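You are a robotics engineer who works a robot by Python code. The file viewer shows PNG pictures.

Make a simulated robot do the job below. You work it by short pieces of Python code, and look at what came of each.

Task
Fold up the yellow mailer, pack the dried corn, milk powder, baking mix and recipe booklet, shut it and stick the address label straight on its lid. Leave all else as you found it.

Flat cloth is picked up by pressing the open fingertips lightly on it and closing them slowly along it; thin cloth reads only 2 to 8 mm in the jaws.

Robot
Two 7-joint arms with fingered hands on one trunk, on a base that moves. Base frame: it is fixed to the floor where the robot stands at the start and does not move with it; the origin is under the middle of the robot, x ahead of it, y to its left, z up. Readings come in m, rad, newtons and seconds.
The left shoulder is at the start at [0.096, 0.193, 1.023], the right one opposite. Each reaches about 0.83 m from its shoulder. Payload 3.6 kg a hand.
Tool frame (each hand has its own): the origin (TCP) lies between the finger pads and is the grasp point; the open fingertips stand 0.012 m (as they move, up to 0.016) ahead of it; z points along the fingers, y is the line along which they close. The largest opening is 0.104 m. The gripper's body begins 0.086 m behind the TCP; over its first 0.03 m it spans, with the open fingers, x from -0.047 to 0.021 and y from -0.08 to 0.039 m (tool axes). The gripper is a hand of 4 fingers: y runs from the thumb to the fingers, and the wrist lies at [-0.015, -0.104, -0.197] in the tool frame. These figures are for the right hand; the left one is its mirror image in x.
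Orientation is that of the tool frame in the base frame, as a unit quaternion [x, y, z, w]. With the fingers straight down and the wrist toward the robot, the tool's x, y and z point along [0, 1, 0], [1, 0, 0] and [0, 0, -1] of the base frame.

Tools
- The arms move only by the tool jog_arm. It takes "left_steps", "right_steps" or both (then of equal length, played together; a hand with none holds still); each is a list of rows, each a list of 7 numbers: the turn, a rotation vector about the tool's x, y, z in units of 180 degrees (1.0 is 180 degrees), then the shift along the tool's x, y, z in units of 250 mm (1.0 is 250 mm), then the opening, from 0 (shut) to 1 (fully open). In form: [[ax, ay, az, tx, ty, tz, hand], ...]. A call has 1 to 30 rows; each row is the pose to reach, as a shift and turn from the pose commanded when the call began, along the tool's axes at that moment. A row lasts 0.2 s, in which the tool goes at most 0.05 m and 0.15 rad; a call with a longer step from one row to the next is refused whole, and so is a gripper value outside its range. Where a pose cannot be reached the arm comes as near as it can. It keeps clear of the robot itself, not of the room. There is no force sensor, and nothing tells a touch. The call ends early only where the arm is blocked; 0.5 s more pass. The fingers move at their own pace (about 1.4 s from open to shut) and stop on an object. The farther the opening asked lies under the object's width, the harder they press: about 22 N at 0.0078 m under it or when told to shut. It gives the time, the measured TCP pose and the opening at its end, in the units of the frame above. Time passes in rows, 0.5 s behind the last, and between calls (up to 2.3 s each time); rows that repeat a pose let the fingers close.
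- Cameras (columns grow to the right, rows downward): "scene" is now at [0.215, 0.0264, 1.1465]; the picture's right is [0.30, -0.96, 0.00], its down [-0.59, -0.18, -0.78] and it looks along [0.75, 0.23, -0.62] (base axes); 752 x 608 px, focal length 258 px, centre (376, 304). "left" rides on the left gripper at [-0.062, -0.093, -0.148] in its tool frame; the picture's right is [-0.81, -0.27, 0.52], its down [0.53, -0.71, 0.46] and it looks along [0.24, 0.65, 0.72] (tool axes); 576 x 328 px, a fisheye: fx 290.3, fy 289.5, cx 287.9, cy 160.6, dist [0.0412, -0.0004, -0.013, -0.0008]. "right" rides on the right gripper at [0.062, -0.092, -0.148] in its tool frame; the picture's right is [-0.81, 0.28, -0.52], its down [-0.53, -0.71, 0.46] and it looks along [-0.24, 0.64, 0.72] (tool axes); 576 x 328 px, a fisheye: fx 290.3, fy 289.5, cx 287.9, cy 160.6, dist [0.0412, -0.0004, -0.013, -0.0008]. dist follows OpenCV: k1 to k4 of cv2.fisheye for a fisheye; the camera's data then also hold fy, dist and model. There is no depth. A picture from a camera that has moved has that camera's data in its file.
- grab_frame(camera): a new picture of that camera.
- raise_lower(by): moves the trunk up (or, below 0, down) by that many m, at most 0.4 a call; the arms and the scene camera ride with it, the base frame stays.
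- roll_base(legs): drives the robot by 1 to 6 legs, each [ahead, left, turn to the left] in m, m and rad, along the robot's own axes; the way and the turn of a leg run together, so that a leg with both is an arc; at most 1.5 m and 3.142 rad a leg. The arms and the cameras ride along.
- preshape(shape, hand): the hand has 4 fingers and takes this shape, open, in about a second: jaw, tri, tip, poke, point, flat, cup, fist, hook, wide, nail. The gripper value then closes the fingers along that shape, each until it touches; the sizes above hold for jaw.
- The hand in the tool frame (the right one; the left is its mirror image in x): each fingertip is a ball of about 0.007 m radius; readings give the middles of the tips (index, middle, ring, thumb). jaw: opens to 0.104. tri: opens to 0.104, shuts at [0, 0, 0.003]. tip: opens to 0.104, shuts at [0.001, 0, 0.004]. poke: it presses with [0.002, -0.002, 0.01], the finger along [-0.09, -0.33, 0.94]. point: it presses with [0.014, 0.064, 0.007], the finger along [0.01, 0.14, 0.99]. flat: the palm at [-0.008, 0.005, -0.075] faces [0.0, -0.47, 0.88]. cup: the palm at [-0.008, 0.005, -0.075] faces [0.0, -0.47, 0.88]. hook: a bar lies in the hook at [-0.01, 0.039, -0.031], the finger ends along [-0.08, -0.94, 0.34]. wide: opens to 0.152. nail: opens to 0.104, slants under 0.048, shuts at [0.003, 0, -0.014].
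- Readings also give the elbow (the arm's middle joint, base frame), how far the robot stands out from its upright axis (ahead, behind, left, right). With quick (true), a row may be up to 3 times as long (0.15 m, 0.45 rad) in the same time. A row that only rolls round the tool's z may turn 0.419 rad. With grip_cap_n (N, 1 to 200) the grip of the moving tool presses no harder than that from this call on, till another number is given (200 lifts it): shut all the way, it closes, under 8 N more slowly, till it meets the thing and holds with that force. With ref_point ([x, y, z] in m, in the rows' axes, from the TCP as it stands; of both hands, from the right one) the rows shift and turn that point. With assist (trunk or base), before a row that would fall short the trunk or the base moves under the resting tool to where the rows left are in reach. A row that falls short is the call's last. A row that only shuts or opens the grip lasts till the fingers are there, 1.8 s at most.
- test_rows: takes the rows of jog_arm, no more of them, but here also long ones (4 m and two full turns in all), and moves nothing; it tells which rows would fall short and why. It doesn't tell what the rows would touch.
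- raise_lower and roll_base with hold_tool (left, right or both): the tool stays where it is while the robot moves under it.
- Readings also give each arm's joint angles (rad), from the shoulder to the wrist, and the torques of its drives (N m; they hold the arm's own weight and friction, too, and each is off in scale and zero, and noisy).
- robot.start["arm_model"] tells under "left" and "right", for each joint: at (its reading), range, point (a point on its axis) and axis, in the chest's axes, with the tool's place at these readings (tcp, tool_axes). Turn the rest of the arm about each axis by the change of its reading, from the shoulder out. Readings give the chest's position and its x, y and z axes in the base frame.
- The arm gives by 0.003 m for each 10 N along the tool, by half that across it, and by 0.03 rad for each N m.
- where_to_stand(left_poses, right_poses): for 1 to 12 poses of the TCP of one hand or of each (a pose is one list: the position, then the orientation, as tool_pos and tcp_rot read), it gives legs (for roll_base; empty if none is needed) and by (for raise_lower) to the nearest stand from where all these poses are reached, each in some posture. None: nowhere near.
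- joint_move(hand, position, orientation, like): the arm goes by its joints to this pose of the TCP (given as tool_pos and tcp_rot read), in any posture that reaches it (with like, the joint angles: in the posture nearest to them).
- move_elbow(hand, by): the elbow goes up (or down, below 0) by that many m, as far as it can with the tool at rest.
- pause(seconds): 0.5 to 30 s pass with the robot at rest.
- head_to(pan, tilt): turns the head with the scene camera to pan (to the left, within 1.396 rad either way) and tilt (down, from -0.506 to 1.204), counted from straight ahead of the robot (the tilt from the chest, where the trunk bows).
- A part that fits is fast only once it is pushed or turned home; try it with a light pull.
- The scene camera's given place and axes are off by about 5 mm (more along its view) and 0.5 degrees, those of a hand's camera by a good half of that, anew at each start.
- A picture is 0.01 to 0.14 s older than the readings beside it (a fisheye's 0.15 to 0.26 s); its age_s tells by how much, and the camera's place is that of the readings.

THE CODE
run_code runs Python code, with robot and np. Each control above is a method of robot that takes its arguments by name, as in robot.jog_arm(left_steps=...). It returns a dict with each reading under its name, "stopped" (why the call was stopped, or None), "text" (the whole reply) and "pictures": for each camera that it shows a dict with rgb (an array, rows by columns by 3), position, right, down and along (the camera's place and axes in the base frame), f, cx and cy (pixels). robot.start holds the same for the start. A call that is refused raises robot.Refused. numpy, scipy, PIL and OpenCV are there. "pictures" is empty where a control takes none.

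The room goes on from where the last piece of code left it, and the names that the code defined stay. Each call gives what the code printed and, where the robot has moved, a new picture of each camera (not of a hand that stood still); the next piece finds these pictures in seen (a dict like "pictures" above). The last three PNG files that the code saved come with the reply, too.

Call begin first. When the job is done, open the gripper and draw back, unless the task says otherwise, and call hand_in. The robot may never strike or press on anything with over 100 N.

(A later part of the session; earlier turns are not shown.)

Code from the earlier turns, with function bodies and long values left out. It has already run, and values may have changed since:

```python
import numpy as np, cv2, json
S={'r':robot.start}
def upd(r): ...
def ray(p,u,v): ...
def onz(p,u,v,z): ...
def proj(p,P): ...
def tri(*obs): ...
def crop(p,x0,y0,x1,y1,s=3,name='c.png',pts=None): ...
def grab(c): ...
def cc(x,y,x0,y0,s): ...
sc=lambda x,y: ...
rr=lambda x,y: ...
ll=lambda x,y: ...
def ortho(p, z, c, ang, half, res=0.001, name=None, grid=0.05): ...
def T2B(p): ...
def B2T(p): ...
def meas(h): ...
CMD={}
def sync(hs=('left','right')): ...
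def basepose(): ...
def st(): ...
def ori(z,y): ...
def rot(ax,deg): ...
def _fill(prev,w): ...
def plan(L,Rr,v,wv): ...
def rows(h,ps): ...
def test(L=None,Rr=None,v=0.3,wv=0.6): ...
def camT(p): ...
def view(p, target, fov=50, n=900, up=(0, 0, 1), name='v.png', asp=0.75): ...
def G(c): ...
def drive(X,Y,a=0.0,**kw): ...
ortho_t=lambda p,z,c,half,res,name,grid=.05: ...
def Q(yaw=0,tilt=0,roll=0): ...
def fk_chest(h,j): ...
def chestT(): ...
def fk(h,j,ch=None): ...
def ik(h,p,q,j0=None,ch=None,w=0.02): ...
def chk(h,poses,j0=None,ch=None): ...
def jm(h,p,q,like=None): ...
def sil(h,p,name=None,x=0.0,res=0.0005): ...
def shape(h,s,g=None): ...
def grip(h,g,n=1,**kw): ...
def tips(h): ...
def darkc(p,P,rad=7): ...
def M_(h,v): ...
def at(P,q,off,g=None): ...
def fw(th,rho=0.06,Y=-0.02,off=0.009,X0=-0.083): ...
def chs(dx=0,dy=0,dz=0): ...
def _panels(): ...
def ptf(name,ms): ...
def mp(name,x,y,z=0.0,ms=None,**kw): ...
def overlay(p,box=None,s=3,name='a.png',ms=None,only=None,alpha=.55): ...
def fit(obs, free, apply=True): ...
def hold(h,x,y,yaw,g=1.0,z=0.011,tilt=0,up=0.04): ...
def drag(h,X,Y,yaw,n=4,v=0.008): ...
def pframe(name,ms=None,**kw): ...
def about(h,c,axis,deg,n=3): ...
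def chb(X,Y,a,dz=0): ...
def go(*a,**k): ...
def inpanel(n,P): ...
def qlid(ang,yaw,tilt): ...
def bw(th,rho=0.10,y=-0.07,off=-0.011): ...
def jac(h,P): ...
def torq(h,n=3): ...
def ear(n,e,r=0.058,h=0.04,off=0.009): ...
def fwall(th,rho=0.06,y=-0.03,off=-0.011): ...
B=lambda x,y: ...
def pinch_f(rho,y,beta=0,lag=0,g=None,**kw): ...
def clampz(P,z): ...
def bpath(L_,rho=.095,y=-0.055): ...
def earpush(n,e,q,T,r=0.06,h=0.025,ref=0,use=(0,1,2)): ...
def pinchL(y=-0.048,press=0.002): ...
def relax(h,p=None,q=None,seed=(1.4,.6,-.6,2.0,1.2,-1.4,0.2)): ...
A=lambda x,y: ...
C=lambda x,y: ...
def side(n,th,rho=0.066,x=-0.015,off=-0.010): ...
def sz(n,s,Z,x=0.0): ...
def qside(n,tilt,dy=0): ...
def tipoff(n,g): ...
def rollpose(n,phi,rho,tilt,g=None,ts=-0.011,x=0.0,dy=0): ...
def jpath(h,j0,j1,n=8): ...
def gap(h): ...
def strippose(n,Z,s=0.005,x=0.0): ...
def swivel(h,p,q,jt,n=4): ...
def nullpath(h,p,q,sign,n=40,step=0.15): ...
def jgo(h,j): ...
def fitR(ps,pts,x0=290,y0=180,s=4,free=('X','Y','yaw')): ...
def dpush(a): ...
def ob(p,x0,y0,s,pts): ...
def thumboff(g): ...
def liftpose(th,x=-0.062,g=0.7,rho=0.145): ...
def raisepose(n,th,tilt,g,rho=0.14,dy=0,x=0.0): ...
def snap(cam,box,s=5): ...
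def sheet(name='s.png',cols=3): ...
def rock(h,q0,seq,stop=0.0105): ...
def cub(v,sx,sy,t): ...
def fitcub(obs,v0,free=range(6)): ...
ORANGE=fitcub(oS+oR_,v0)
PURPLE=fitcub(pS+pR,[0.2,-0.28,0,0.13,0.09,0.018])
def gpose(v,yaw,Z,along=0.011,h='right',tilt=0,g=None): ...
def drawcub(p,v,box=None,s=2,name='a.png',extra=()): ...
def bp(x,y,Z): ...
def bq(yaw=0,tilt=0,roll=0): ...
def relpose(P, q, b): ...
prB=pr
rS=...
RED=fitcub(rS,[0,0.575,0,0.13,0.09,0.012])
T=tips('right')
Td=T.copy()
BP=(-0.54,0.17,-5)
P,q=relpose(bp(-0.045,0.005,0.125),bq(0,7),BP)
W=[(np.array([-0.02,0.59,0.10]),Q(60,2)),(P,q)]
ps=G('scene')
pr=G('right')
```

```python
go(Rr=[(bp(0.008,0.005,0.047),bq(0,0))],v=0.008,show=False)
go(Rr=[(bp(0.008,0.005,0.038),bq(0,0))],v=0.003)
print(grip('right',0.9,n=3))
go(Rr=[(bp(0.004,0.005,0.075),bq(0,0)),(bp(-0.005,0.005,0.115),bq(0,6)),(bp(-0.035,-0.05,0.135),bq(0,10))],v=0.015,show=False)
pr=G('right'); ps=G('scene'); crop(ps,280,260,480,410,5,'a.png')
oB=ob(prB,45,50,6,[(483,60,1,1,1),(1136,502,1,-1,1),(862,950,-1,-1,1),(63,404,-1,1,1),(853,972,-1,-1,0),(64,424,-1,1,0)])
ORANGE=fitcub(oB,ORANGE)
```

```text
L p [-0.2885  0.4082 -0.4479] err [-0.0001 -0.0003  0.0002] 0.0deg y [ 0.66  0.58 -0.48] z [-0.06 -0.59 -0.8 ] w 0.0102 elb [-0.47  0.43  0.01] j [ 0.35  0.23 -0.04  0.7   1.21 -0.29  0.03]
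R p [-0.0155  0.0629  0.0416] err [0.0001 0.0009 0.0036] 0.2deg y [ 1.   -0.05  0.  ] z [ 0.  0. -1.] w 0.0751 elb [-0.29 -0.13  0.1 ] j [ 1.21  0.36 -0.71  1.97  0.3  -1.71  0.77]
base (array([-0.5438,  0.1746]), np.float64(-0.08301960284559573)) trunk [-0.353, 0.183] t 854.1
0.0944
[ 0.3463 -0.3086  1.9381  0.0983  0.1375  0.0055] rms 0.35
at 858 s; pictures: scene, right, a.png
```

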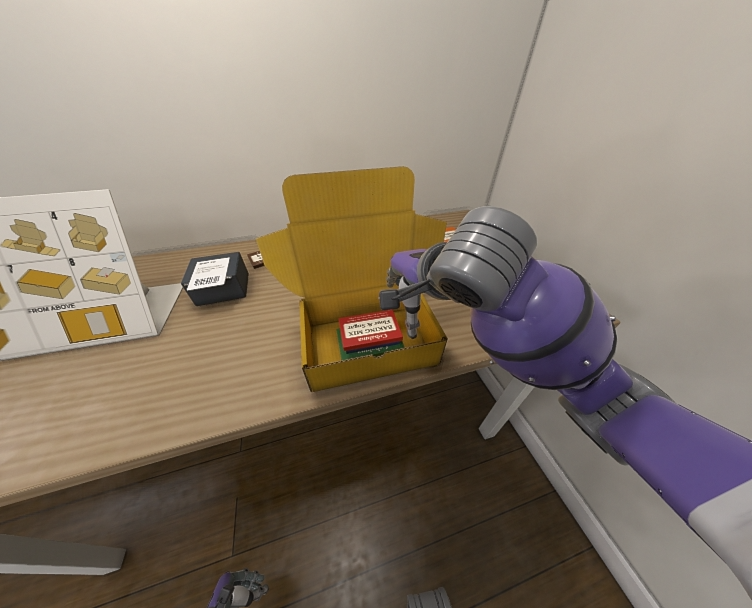

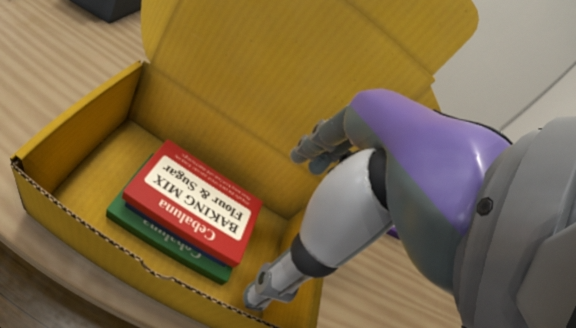

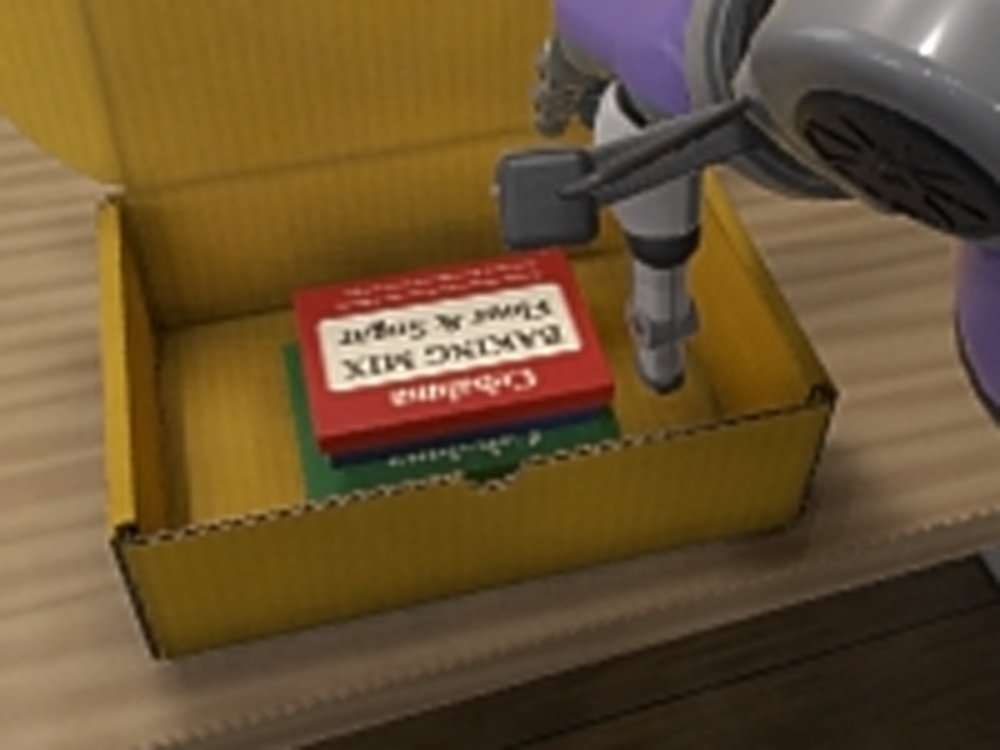

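```python
drive(-0.88,0.15,0.0)
BM=(-0.41,0.0,12)
P,q=relpose([0.31,-0.305,0.075],Q(2,3),BM); print(P.round(3)); chk('right',[(P,q)])
go(Rr=[(np.array([-0.25,-0.08,0.11]),Q(-5,5),0.5),(P,q,0.5)],v=0.035,show=False); shape('right','wide',0.75)
drive(-0.84,0.04,np.radians(12)); drive(BM[0],BM[1],np.radians(12))
r=upd(robot.head_to(pan=-0.55,tilt=0.6))
go(Rr=[gpose(ORANGE,2,0.04,g=0.75)],v=0.015)
ps=G('scene'); pr=G('right'); T=tips('right'); Td=T.copy(); Td[:,2]=0.006; drawcub(pr,ORANGE,(100,50,450,328),3,'a.png',list(T)+list(Td)); print(T.round(4))
```

```text
L p [-0.6421  0.4046 -0.4479] err [0. 0. 0.] 0.0deg y [ 0.61  0.63 -0.48] z [-0.02 -0.6  -0.8 ] w 0.0102 elb [-0.83  0.41  0.02] j [ 0.35  0.23 -0.04  0.7   1.21 -0.29  0.02]
R p [-0.3862  0.0229  0.1369] err [0. 0. 0.] 0.0deg y [0.98 0.02 0.17] z [ 0.17  0.   -0.98] w 0.0944 elb [-0.62 -0.19  0.12] j [ 1.22  0.54 -0.56  2.35  0.4  -1.87  0.79]
base (array([-0.8816,  0.1523]), np.float64(-0.01401960284559578)) trunk [-0.354, 0.183] t 861.2
[-0.247 -0.305  0.075]
r [-0.247 -0.305  0.075] e 0.0000 0.0 j [ 1.3   0.8  -0.24  1.3   0.72 -1.26  0.14] marg 0.74 elb [-0.64 -0.26  0.18] wr [-0.36 -0.3   0.27]
L p [-0.6608  0.3354 -0.4486] err [0. 0. 0.] 0.0deg y [ 0.46  0.75 -0.48] z [ 0.11 -0.59 -0.8 ] w 0.0102 elb [-0.85  0.31  0.02] j [ 0.35  0.23 -0.04  0.7   1.2  -0.29  0.03]
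R p [-0.1202 -0.2705  0.0758] err [0. 0. 0.] 0.0deg y [1.   0.03 0.05] z [ 0.05 -0.   -1.  ] w 0.1123 elb [-0.51 -0.31  0.18] j [ 1.31  0.82 -0.27  1.29  0.74 -1.25  0.15]
base (array([-0.8422,  0.0403]), np.float64(0.2069803971544042)) trunk [-0.353, 0.183] t 869.2
L p [-0.2226  0.2957 -0.4476] err [0. 0. 0.] 0.0deg y [ 0.46  0.75 -0.48] z [ 0.11 -0.59 -0.8 ] w 0.0102 elb [-0.41  0.27  0.02] j [ 0.35  0.23 -0.04  0.7   1.2  -0.29  0.03]
R p [ 0.3176 -0.3093  0.0757] err [0. 0. 0.] 0.0deg y [1.   0.03 0.05] z [ 0.05  0.   -1.  ] w 0.1123 elb [-0.07 -0.35  0.18] j [ 1.31  0.82 -0.27  1.29  0.74 -1.25  0.15]
base (array([-0.4031,  0.0009]), np.float64(0.2039803971544042)) trunk [-0.353, 0.183] t 872.1
L p [-0.2222  0.2956 -0.4476] err [ 0.0004 -0.0001  0.    ] 0.0deg y [ 0.46  0.75 -0.48] z [ 0.11 -0.59 -0.8 ] w 0.0102 elb [-0.41  0.27  0.02] j [ 0.35  0.23 -0.04  0.7   1.2  -0.29  0.03]
R p [ 0.3451 -0.3054  0.0396] err [-0.0009 -0.0023 -0.0004] 0.4deg y [1.   0.03 0.01] z [ 0.01 -0.   -1.  ] w 0.1123 elb [-0.04 -0.32  0.19] j [ 1.43  0.71 -0.34  1.01  0.7  -1.17  0.04]
base (array([-0.4026,  0.0009]), np.float64(0.2039803971544042)) trunk [-0.353, 0.183] t 875.2
[[ 0.4072 -0.2975  0.0406]
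 [ 0.4083 -0.3144  0.0388]
 [ 0.4108 -0.33    0.0431]
 [ 0.2808 -0.3077  0.0407]]
at 875 s; pictures: scene, right, left, a.png
```

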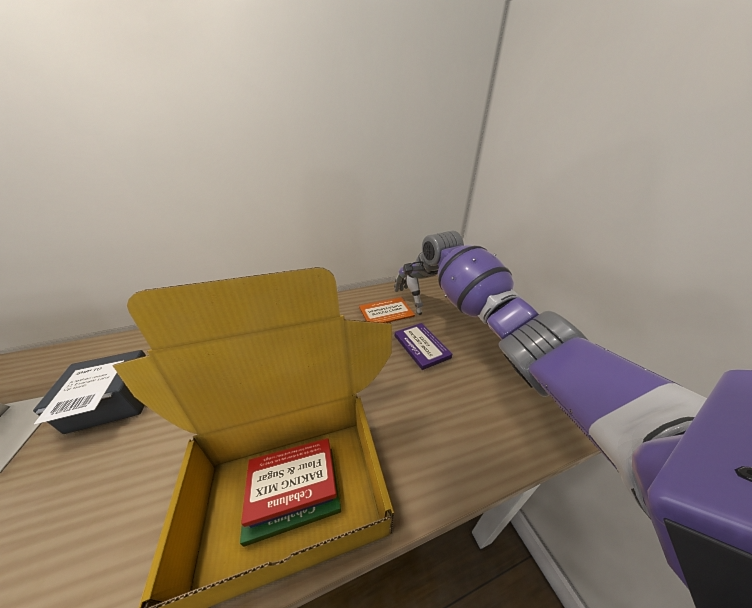

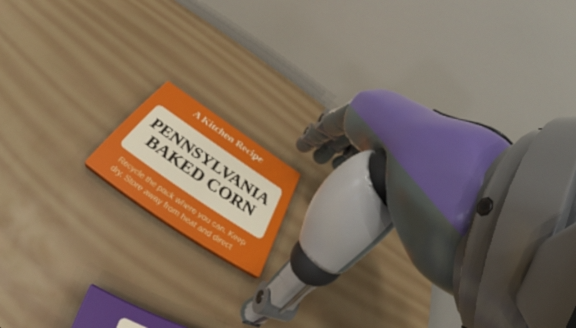

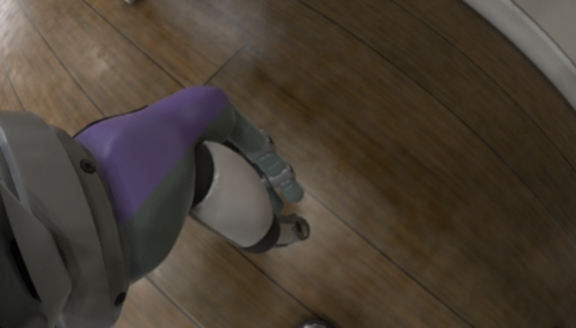

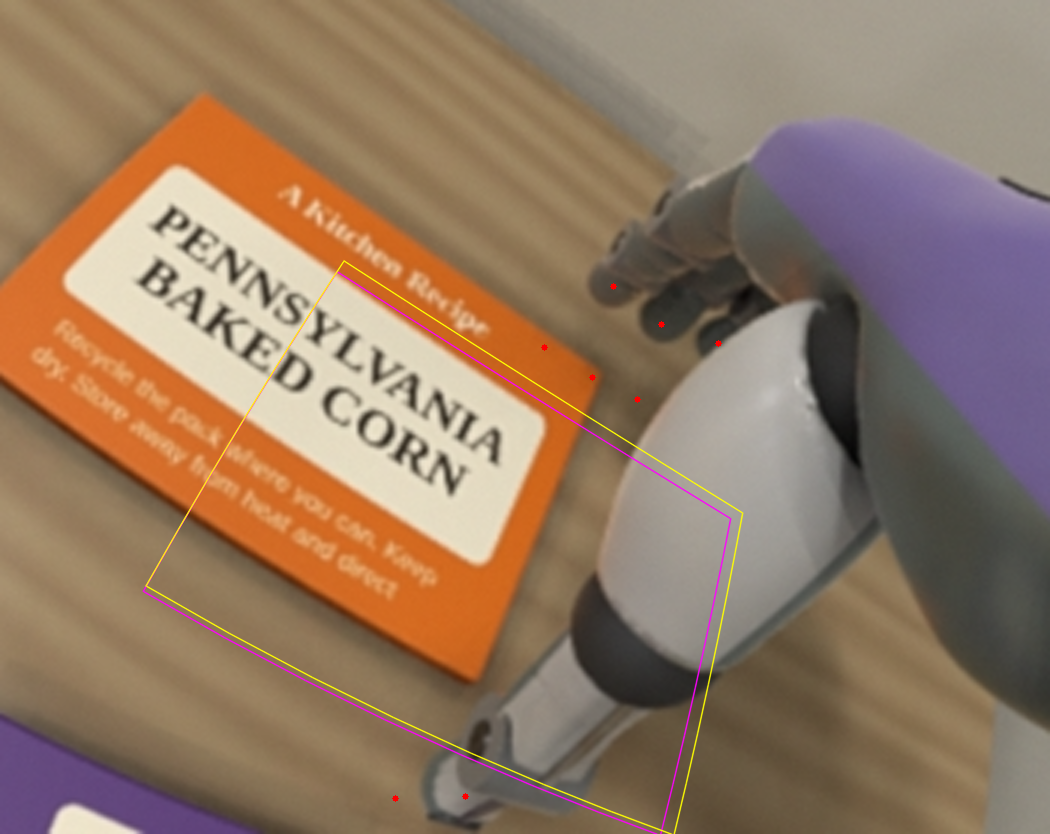

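```python
ps=G('scene'); pr=G('right')
drawcub(pr,PURPLE,None,2,'b.png'); overlay(ps,None,1,'c.png'); drawcub(ps,ORANGE,(330,250,480,390),6,'a.png')
print(pr['position'],meas('right')[0],ORANGE,PURPLE)
for u,v in ((167,81),(299,174),(259,276),(85,163)): print(onz(pr,u,v,0.005).round(3))
print(onz(pr,92,286,0.013).round(3))
```

```text
[ 0.2513 -0.2449  0.1874] [ 0.3451 -0.3054  0.0396] [ 0.3463 -0.3086  1.9381  0.0983  0.1375  0.0055] [ 0.1973 -0.2766  5.8008  0.1324  0.0834  0.0118]
[ 0.413 -0.178  0.005]
[ 0.412 -0.316  0.005]
[ 0.314 -0.315  0.005]
[ 0.315 -0.178  0.005]
[ 0.255 -0.227  0.013]
at 875 s; pictures: b.png, c.png, a.png
```

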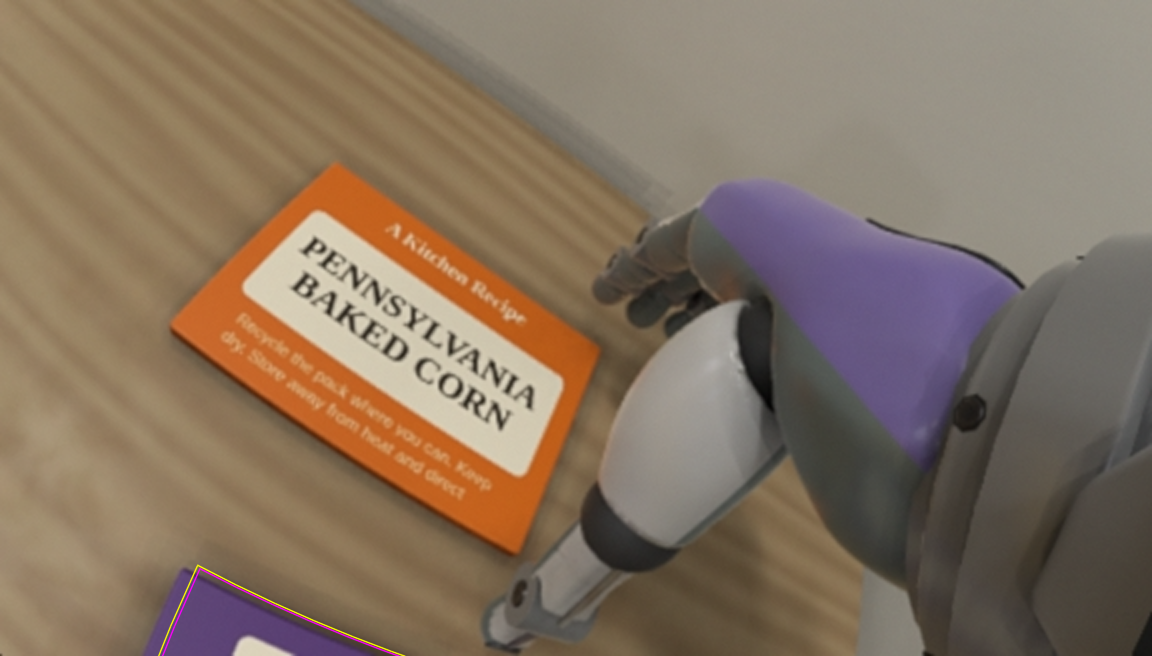

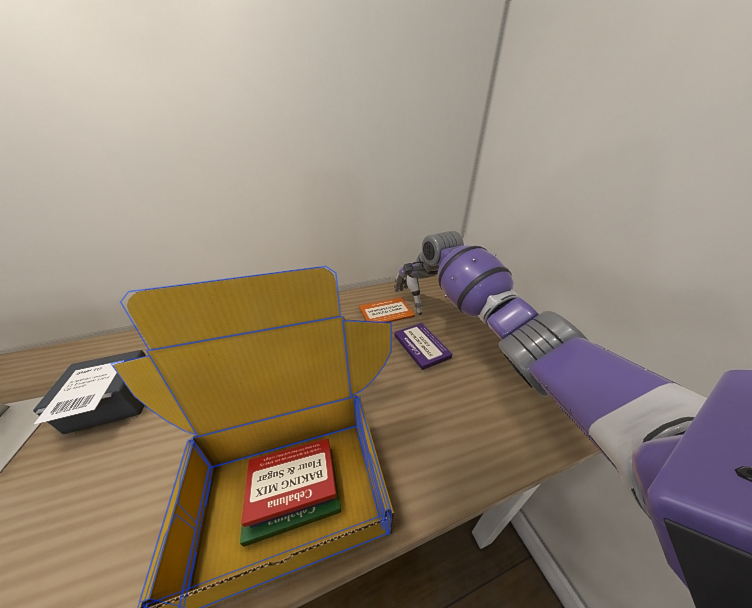

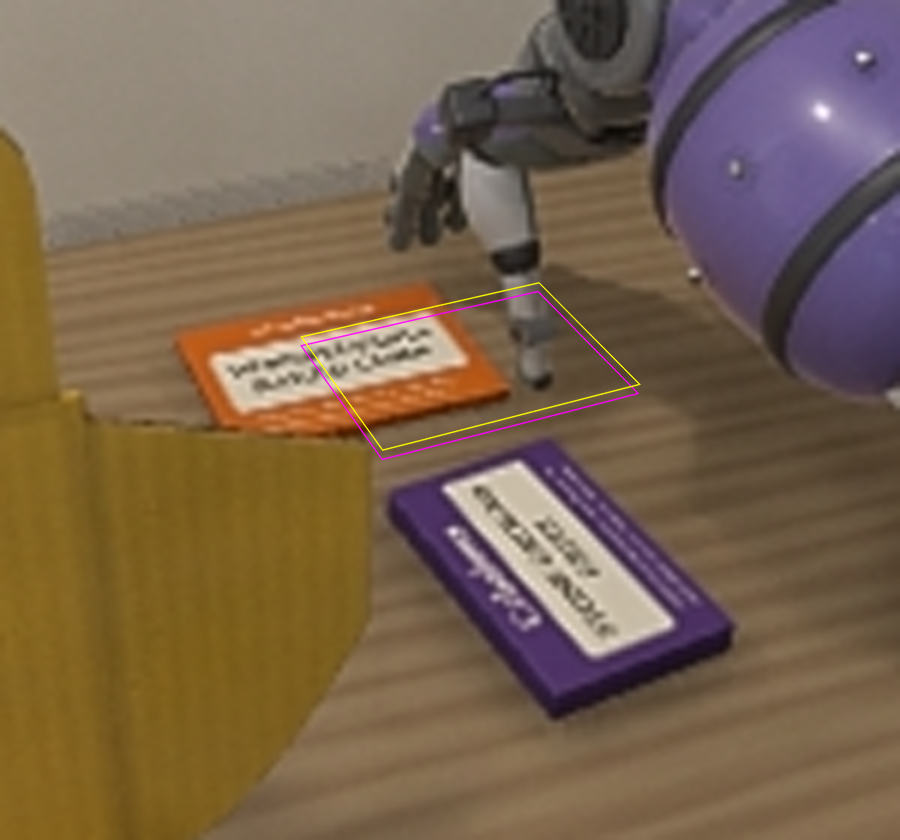

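```python
oB=ob(pr,0,0,2,[(335,161,1,1,1),(600,348,1,-1,1),(521,546,-1,-1,1),(170,326,-1,1,1),(517,554,-1,-1,0)])
ORANGE=fitcub(oB,[0.363,-0.247,0,0.098,0.1375,0.0055],free=[0,1,2,3,4])
go(Rr=[gpose(ORANGE,ORANGE[2],0.035,g=0.77)],v=0.015)
pr=G('right'); T=tips('right'); Td=T.copy(); Td[:,2]=0.006; drawcub(pr,ORANGE,(100,50,450,328),3,'a.png',list(T)+list(Td)); print(T.round(4))
```

```text
[ 0.3642 -0.2469 -0.0123  0.0972  0.1385  0.0055] rms 0.87
L p [-0.2221  0.2957 -0.4477] err [ 0.0005 -0.     -0.0001] 0.0deg y [ 0.46  0.75 -0.48] z [ 0.11 -0.59 -0.8 ] w 0.0102 elb [-0.41  0.27  0.02] j [ 0.35  0.23 -0.04  0.7   1.2  -0.29  0.03]
R p [ 0.363  -0.2425  0.0346] err [-0.0011 -0.0011 -0.0004] 0.4deg y [1.   0.01 0.  ] z [ 0. -0. -1.] w 0.116 elb [-0.03 -0.29  0.18] j [ 1.49  0.59 -0.4   0.98  0.58 -1.18  0.17]
base (array([-0.4026,  0.0009]), np.float64(0.2039803971544042)) trunk [-0.353, 0.183] t 876.7
[[ 0.428  -0.2363  0.036 ]
 [ 0.4282 -0.2533  0.0346]
 [ 0.4294 -0.2697  0.0373]
 [ 0.2986 -0.2423  0.0366]]
at 877 s; pictures: scene, right, a.png
```

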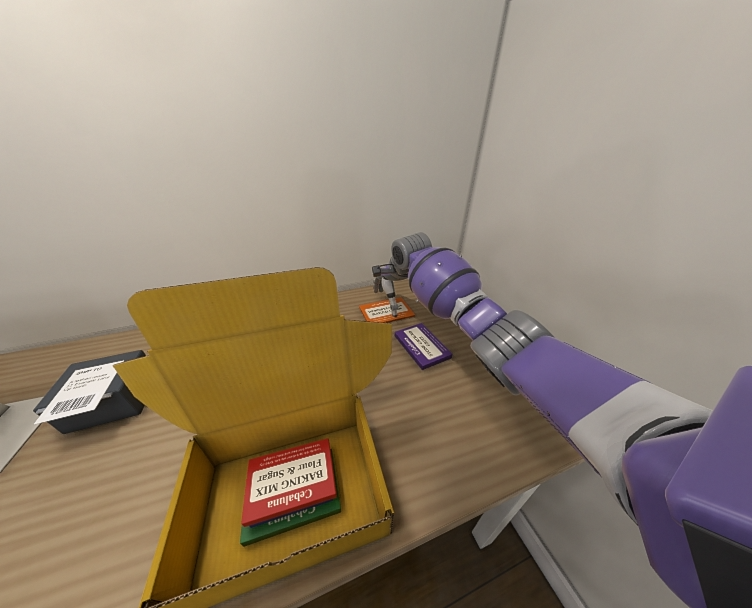

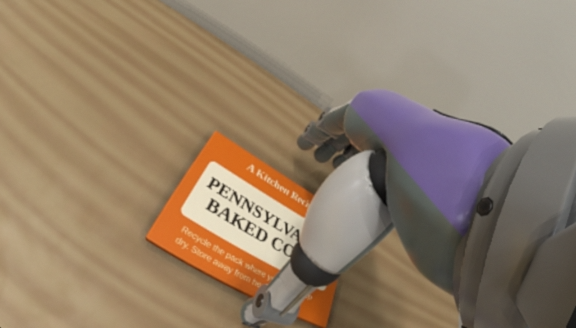

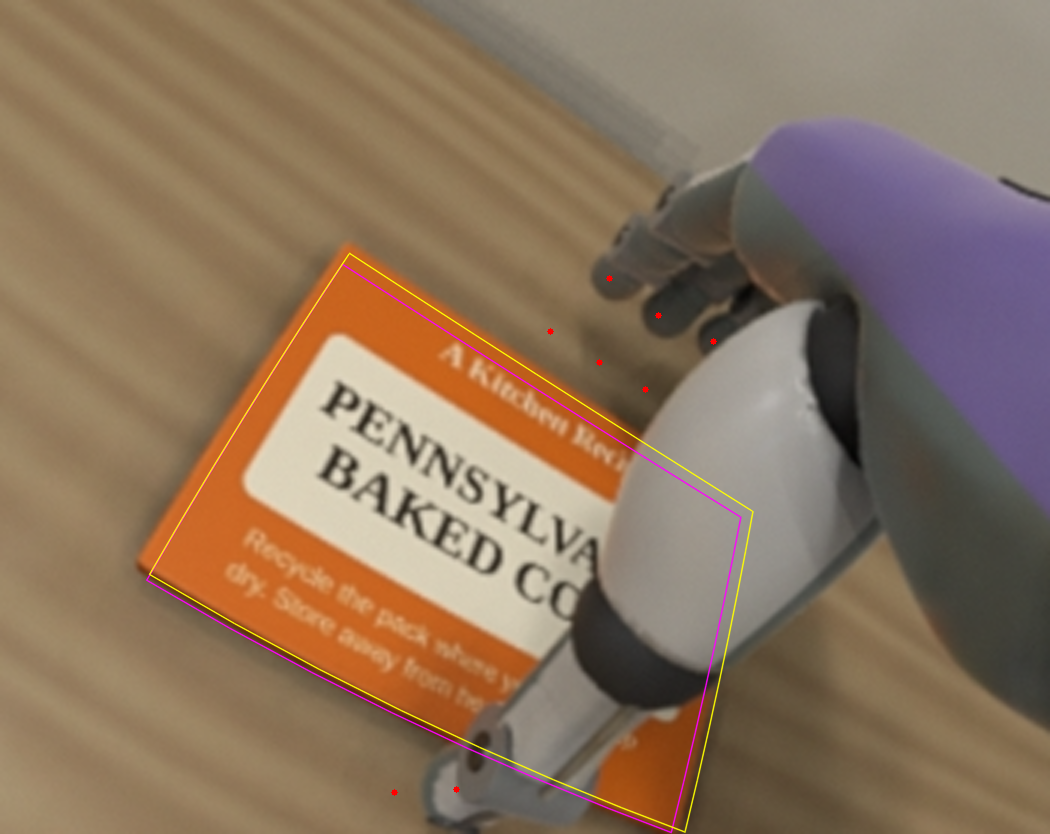

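```python
ORANGE[0]+=0.002; ORANGE[1]+=0.002
go(Rr=[gpose(ORANGE,0,0.02,g=0.74),gpose(ORANGE,0,0.0065,g=0.74)],v=0.006,show=False)
print(S['r']['right_width'],tips('right').round(4),meas('right')[0].round(4))
print(grip('right',0.5,n=3,grip_cap_n=15),tips('right').round(4),meas('right')[0].round(4)); print(grip('right',0.0,n=2))
p,q,g=CMD['right']
go(Rr=[(p+[0,0,0.03],q,0.0)],v=0.005)
ps=G('scene'); crop(ps,330,230,490,380,5,'a.png')
```

```text
0.1129 [[ 0.4285 -0.2334  0.0072]
 [ 0.4287 -0.2503  0.0064]
 [ 0.4305 -0.2658  0.0098]
 [ 0.3023 -0.2391  0.0082]] [ 0.3658 -0.2389  0.0077]
0.1012 [[ 0.4225 -0.2319  0.0074]
 [ 0.42   -0.2491  0.0081]
 [ 0.4219 -0.266   0.0107]
 [ 0.3055 -0.2387  0.0091]] [ 0.3687 -0.2384  0.0102]
0.09
L p [-0.2221  0.2957 -0.4476] err [ 0.0005 -0.      0.    ] 0.0deg y [ 0.46  0.75 -0.48] z [ 0.11 -0.59 -0.8 ] w 0.0102 elb [-0.41  0.26  0.02] j [ 0.35  0.23 -0.04  0.7   1.2  -0.29  0.03]
R p [ 0.3654 -0.2404  0.037 ] err [-0.0008 -0.0009  0.0005] 0.2deg y [1. 0. 0.] z [ 0. -0. -1.] w 0.0329 elb [-0.02 -0.28  0.19] j [ 1.5   0.58 -0.4   0.97  0.57 -1.17  0.17]
base (array([-0.4026,  0.0009]), np.float64(0.2039803971544042)) trunk [-0.353, 0.183] t 882.7
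at 883 s; pictures: scene, right, a.png
```

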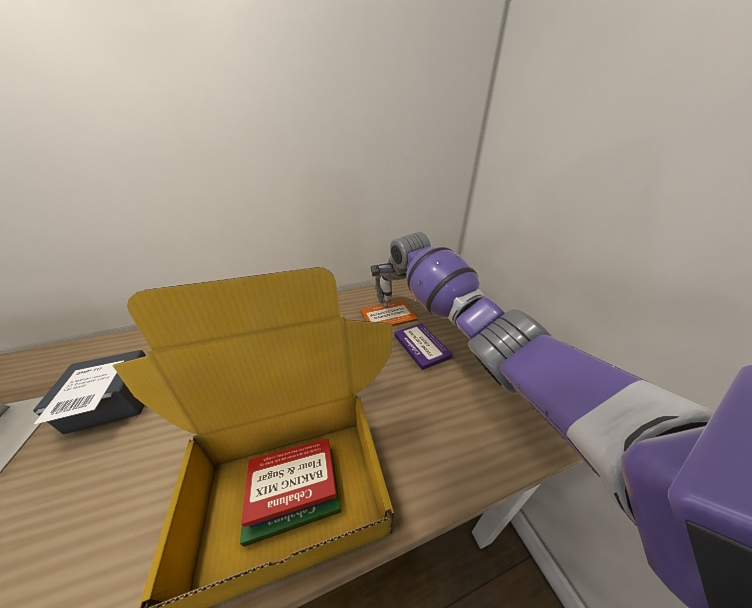

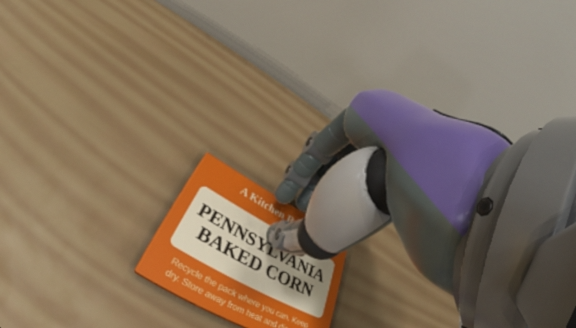

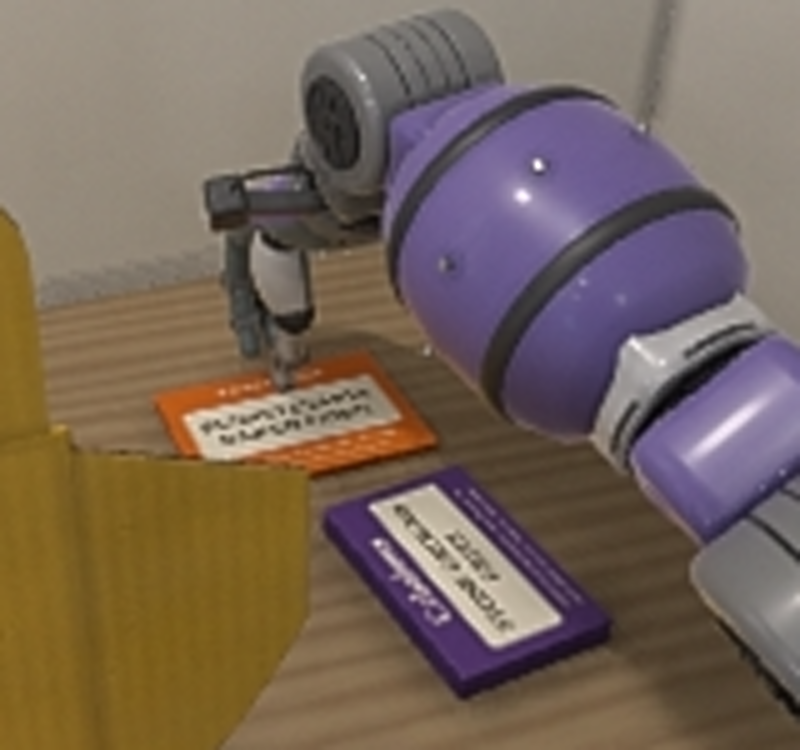

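```python
shape('right','jaw')
pr=G('right'); prO=pr
go(Rr=[(np.array([0.35,-0.385,0.035]),Q(0,0.5),1.0),(np.array([0.35,-0.385,0.016]),Q(0,0.5),1.0)],v=0.015,show=False)
for Z in (0.014,0.012,0.010,0.008,0.006):
    go(Rr=[(np.array([0.35,-0.385,Z]),Q(0,0.5),1.0)],show=False); print(Z,meas('right')[0].round(4),tips('right')[:,2].round(4),S['r']['right_joint torques'])
go(Rr=[(np.array([0.35,-0.385,0.035]),Q(0,0.5),1.0)],v=0.015,show=False)
pr=G('right'); crop(pr,0,40,300,300,4,'a.png')
```

```text
0.014 [ 0.3482 -0.3859  0.0133] [0.0105 0.0099 0.0131 0.0104] [13.63, 7.27, 2.35, 3.53, 0.14, 0.81, 0.04]
0.012 [ 0.3497 -0.3854  0.0125] [0.0097 0.0091 0.0123 0.0096] [13.58, 7.31, 2.56, 2.99, 0.15, 0.92, 0.0]
0.01 [ 0.3476 -0.3848  0.0099] [0.0072 0.0066 0.0098 0.0069] [13.19, 7.98, 2.74, 2.91, 0.12, 0.82, 0.0]
0.008 [ 0.3506 -0.3858  0.0096] [0.007  0.0065 0.0097 0.0065] [12.52, 7.18, 1.82, 2.21, -0.02, 0.73, 0.0]
0.006 [ 0.3511 -0.3861  0.0095] [0.0073 0.0071 0.01   0.006 ] [11.57, 6.05, 2.15, 1.21, 0.01, 0.58, -0.08]
at 891 s; pictures: scene, right, a.png
```

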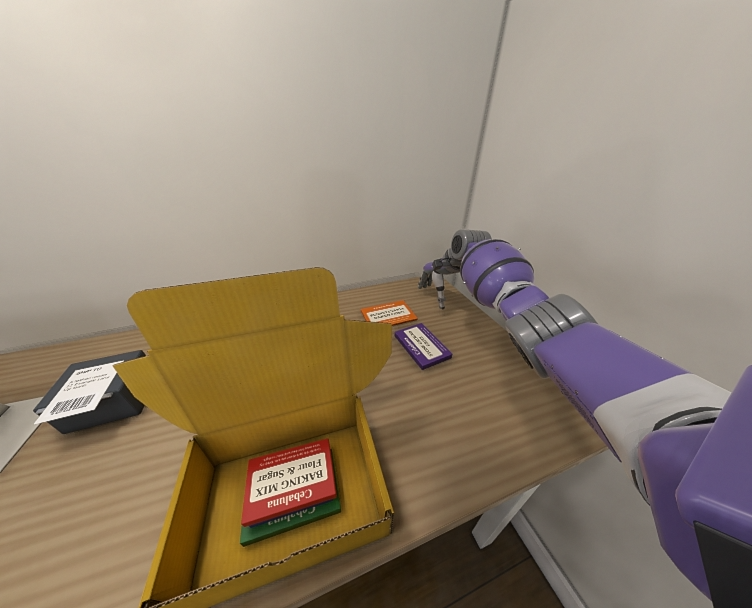

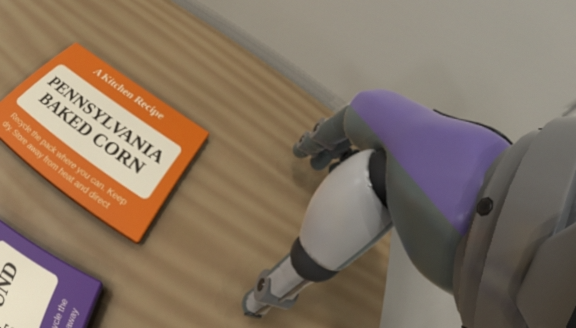

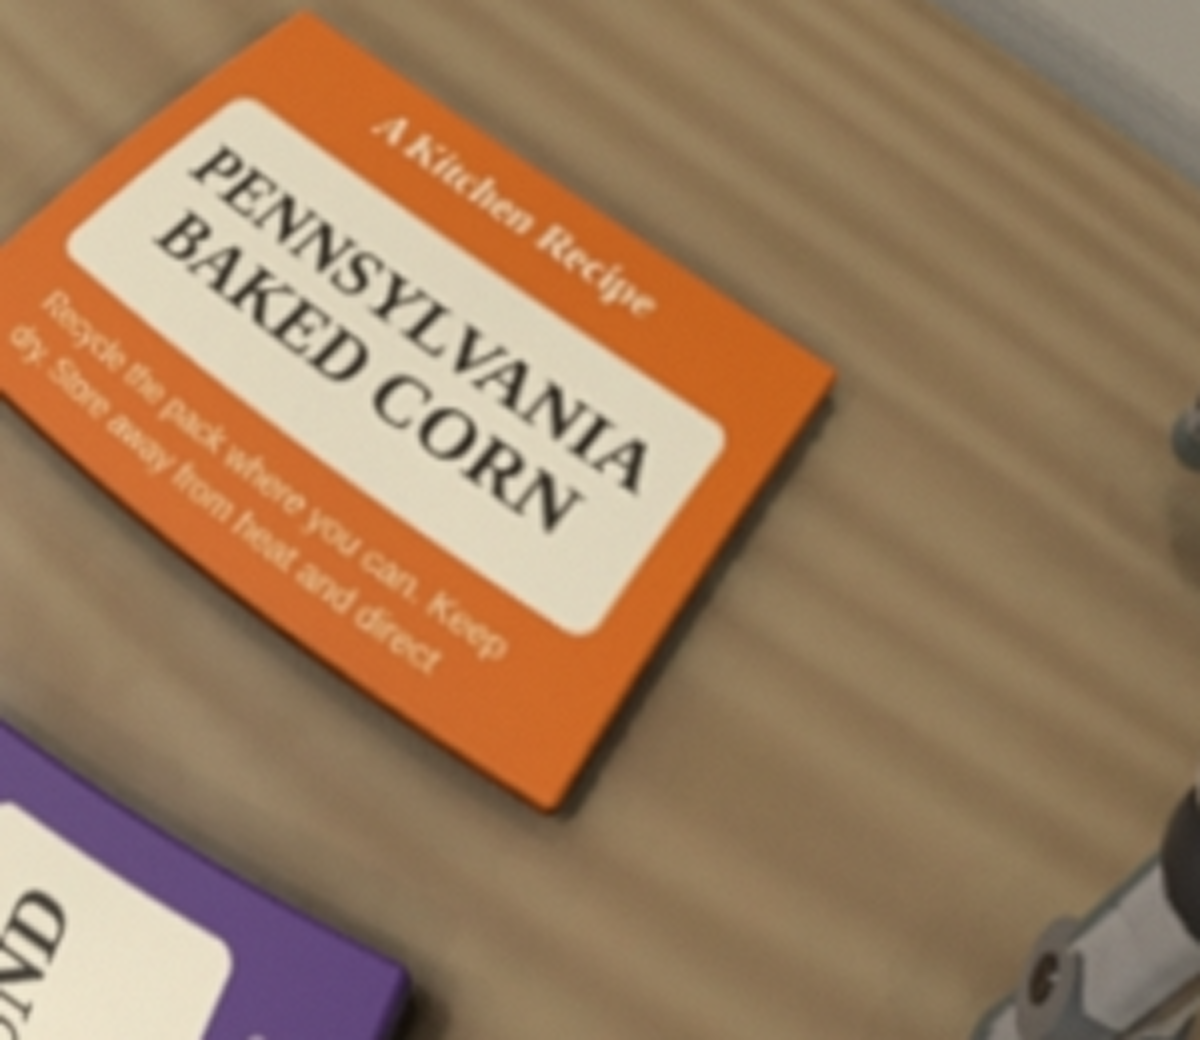

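```python
oB=ob(pr,0,40,4,[(303,8,1,1,1),(837,371,1,-1,1),(555,803,-1,-1,1),(552,817,-1,-1,0)])+[(prO,205.5,152,1,1,1),(prO,135.5,270,-1,1,1)]
ORANGE=fitcub(oB,[0.345,-0.247,0,0.098,0.138,0.0055],free=[0,1,2,3,4])
def opose(Z,dx=0.0,tilt=0.5,g=1.0):
    p,q,_=gpose(ORANGE,ORANGE[2],Z,tilt=tilt); return (p+q.apply([0,0.0008+dx,0])*[1,1,0],q,g)
go(Rr=[opose(0.035),opose(0.021)],v=0.015,show=False)
pr=G('right'); T=tips('right'); Td=T.copy(); Td[:,2]=0.006; drawcub(pr,ORANGE,(120,100,380,328),4,'a.png',list(T)+list(Td)); print(T.round(4))
```

```text
[ 0.3469 -0.2461  0.0102  0.0981  0.1383  0.0055] rms 0.63
[[ 0.4068 -0.2343  0.0169]
 [ 0.4065 -0.2507  0.0181]
 [ 0.406  -0.2678  0.0195]
 [ 0.2879 -0.2405  0.0166]]
at 894 s; pictures: scene, right, a.png
```

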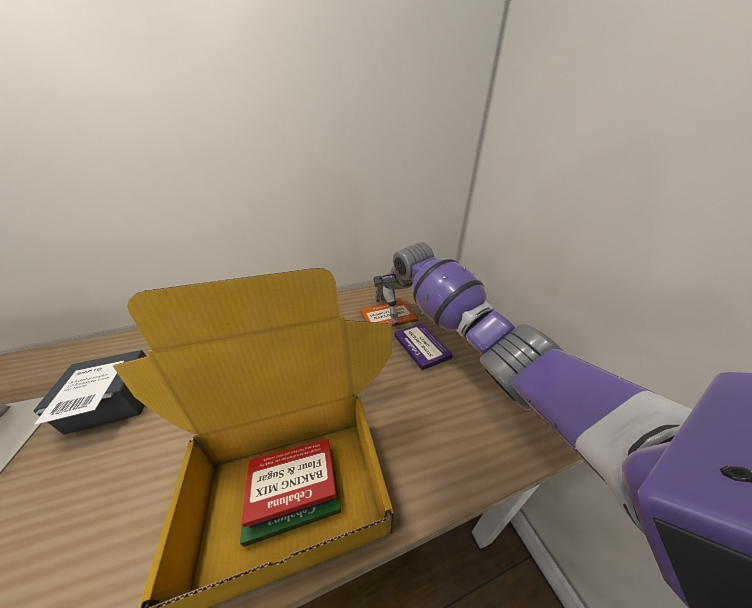

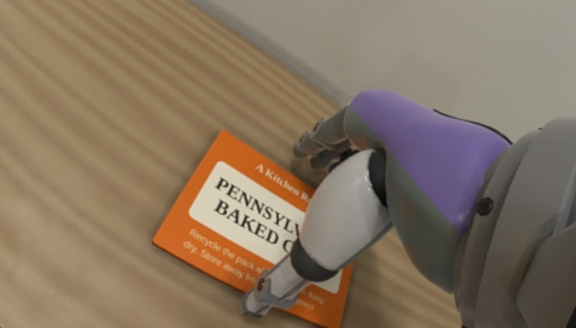

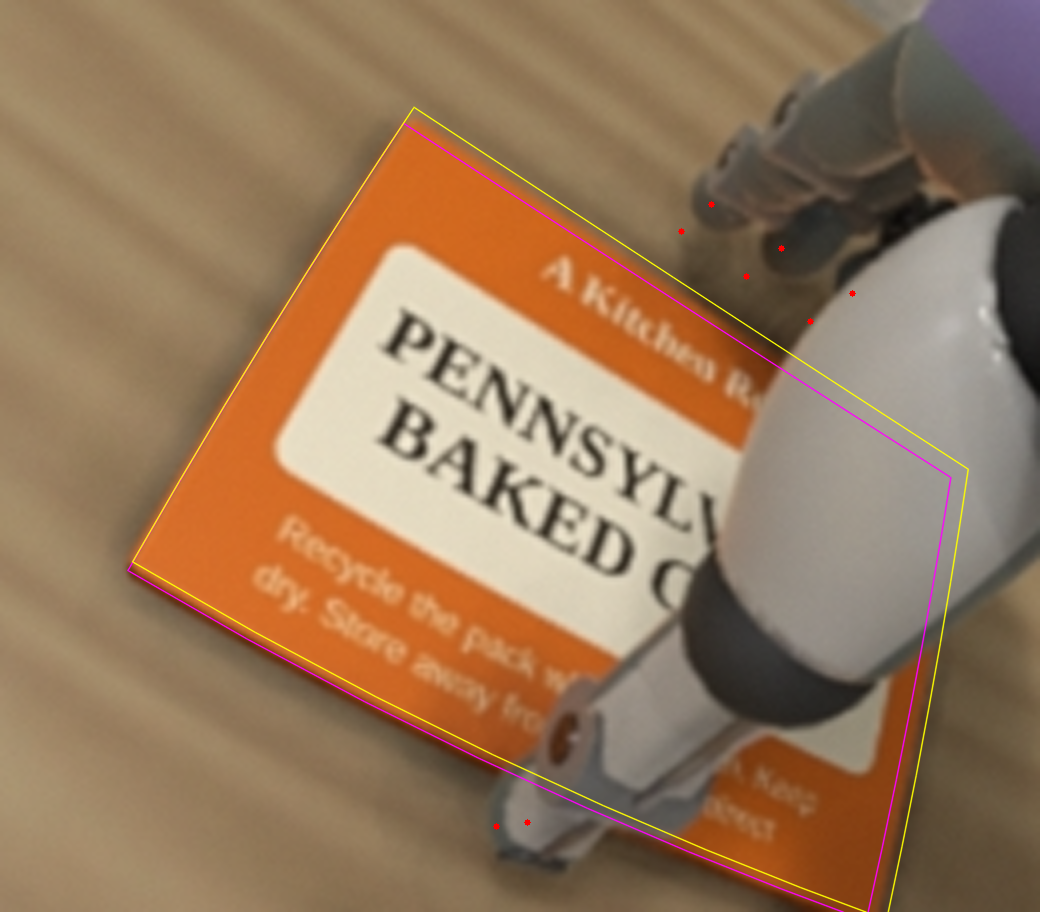

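```python
ORANGE[0]-=0.003
go(Rr=[opose(0.018),opose(0.0088)],v=0.004,show=False)
print(S['r']['right_width'],tips('right').round(4),meas('right')[0].round(4))
print(grip('right',0.0,n=4,grip_cap_n=6),tips('right').round(4),meas('right')[0].round(4))
p,q,g=CMD['right']
go(Rr=[(p+[0,0,0.013],q,0.0)],v=0.003); print(tips('right').round(4))
ps=G('scene'); crop(ps,345,270,445,350,8,'a.png')
```

```text
0.0977 [[ 0.4029 -0.235   0.0064]
 [ 0.4025 -0.2514  0.0077]
 [ 0.402  -0.2685  0.0091]
 [ 0.284  -0.241   0.0059]] [ 0.3435 -0.2408  0.009 ]
0.0929 [[ 0.4007 -0.2353  0.0072]
 [ 0.4023 -0.2511  0.0061]
 [ 0.3985 -0.2686  0.0107]
 [ 0.2896 -0.2406  0.0053]] [ 0.3435 -0.2409  0.0095]
L p [-0.2221  0.2957 -0.4476] err [ 0.0005 -0.      0.    ] 0.0deg y [ 0.46  0.75 -0.48] z [ 0.11 -0.59 -0.8 ] w 0.0102 elb [-0.41  0.27  0.02] j [ 0.35  0.23 -0.04  0.69  1.22 -0.29  0.01]
R p [ 0.3446 -0.2401  0.0228] err [-0.0001  0.0005  0.001 ] 0.3deg y [1.   0.   0.01] z [ 0.01 -0.   -1.  ] w 0.086 elb [-0.05 -0.3   0.17] j [ 1.38  0.62 -0.37  1.13  0.57 -1.19  0.23]
base (array([-0.4026,  0.0009]), np.float64(0.2039803971544042)) trunk [-0.353, 0.183] t 898.0
[[ 0.3938 -0.2332  0.0181]
 [ 0.3982 -0.2512  0.0198]
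 [ 0.3967 -0.2673  0.0223]
 [ 0.3017 -0.2404  0.0186]]
at 899 s; pictures: scene, right, a.png
```

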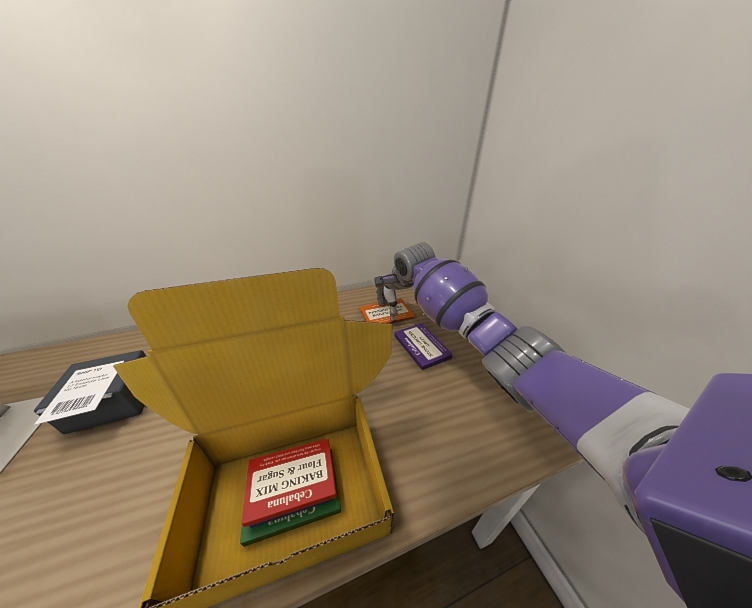

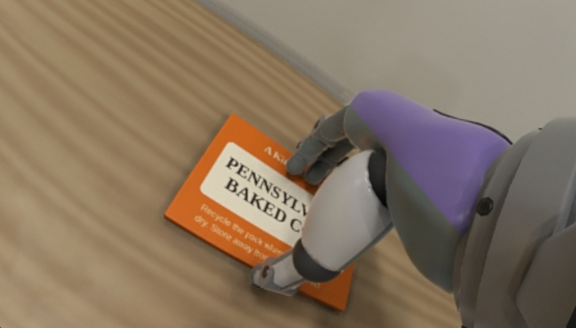

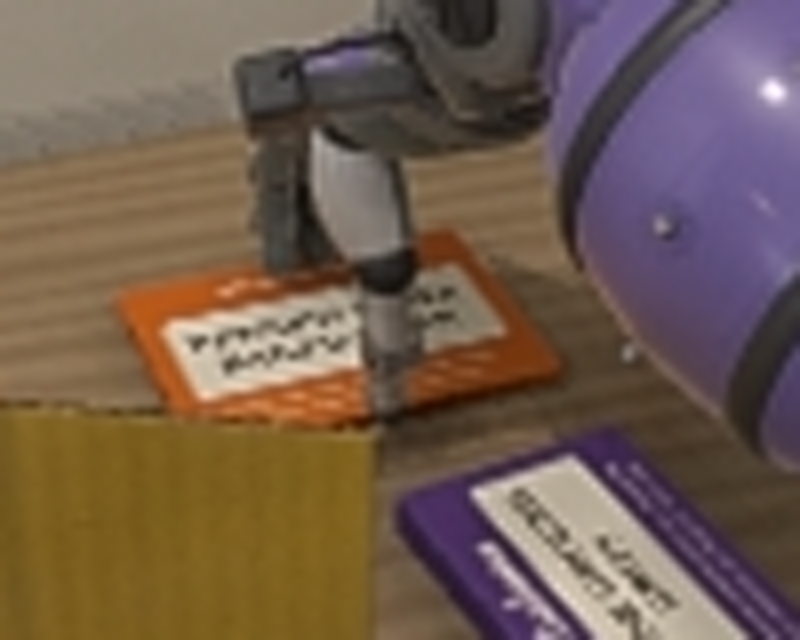

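```python
print(grip('right',0.78,n=1),tips('right').round(4))
pr=G('right'); ps=G('scene'); crop(ps,345,270,445,350,8,'a.png'); crop(pr,140,90,380,328,4,'b.png')
```

```text
0.0817 [[ 0.3926 -0.2334  0.0194]
 [ 0.3917 -0.2516  0.0195]
 [ 0.3928 -0.2663  0.0233]
 [ 0.2958 -0.24    0.019 ]]
at 902 s; pictures: scene, right, a.png, b.png
```

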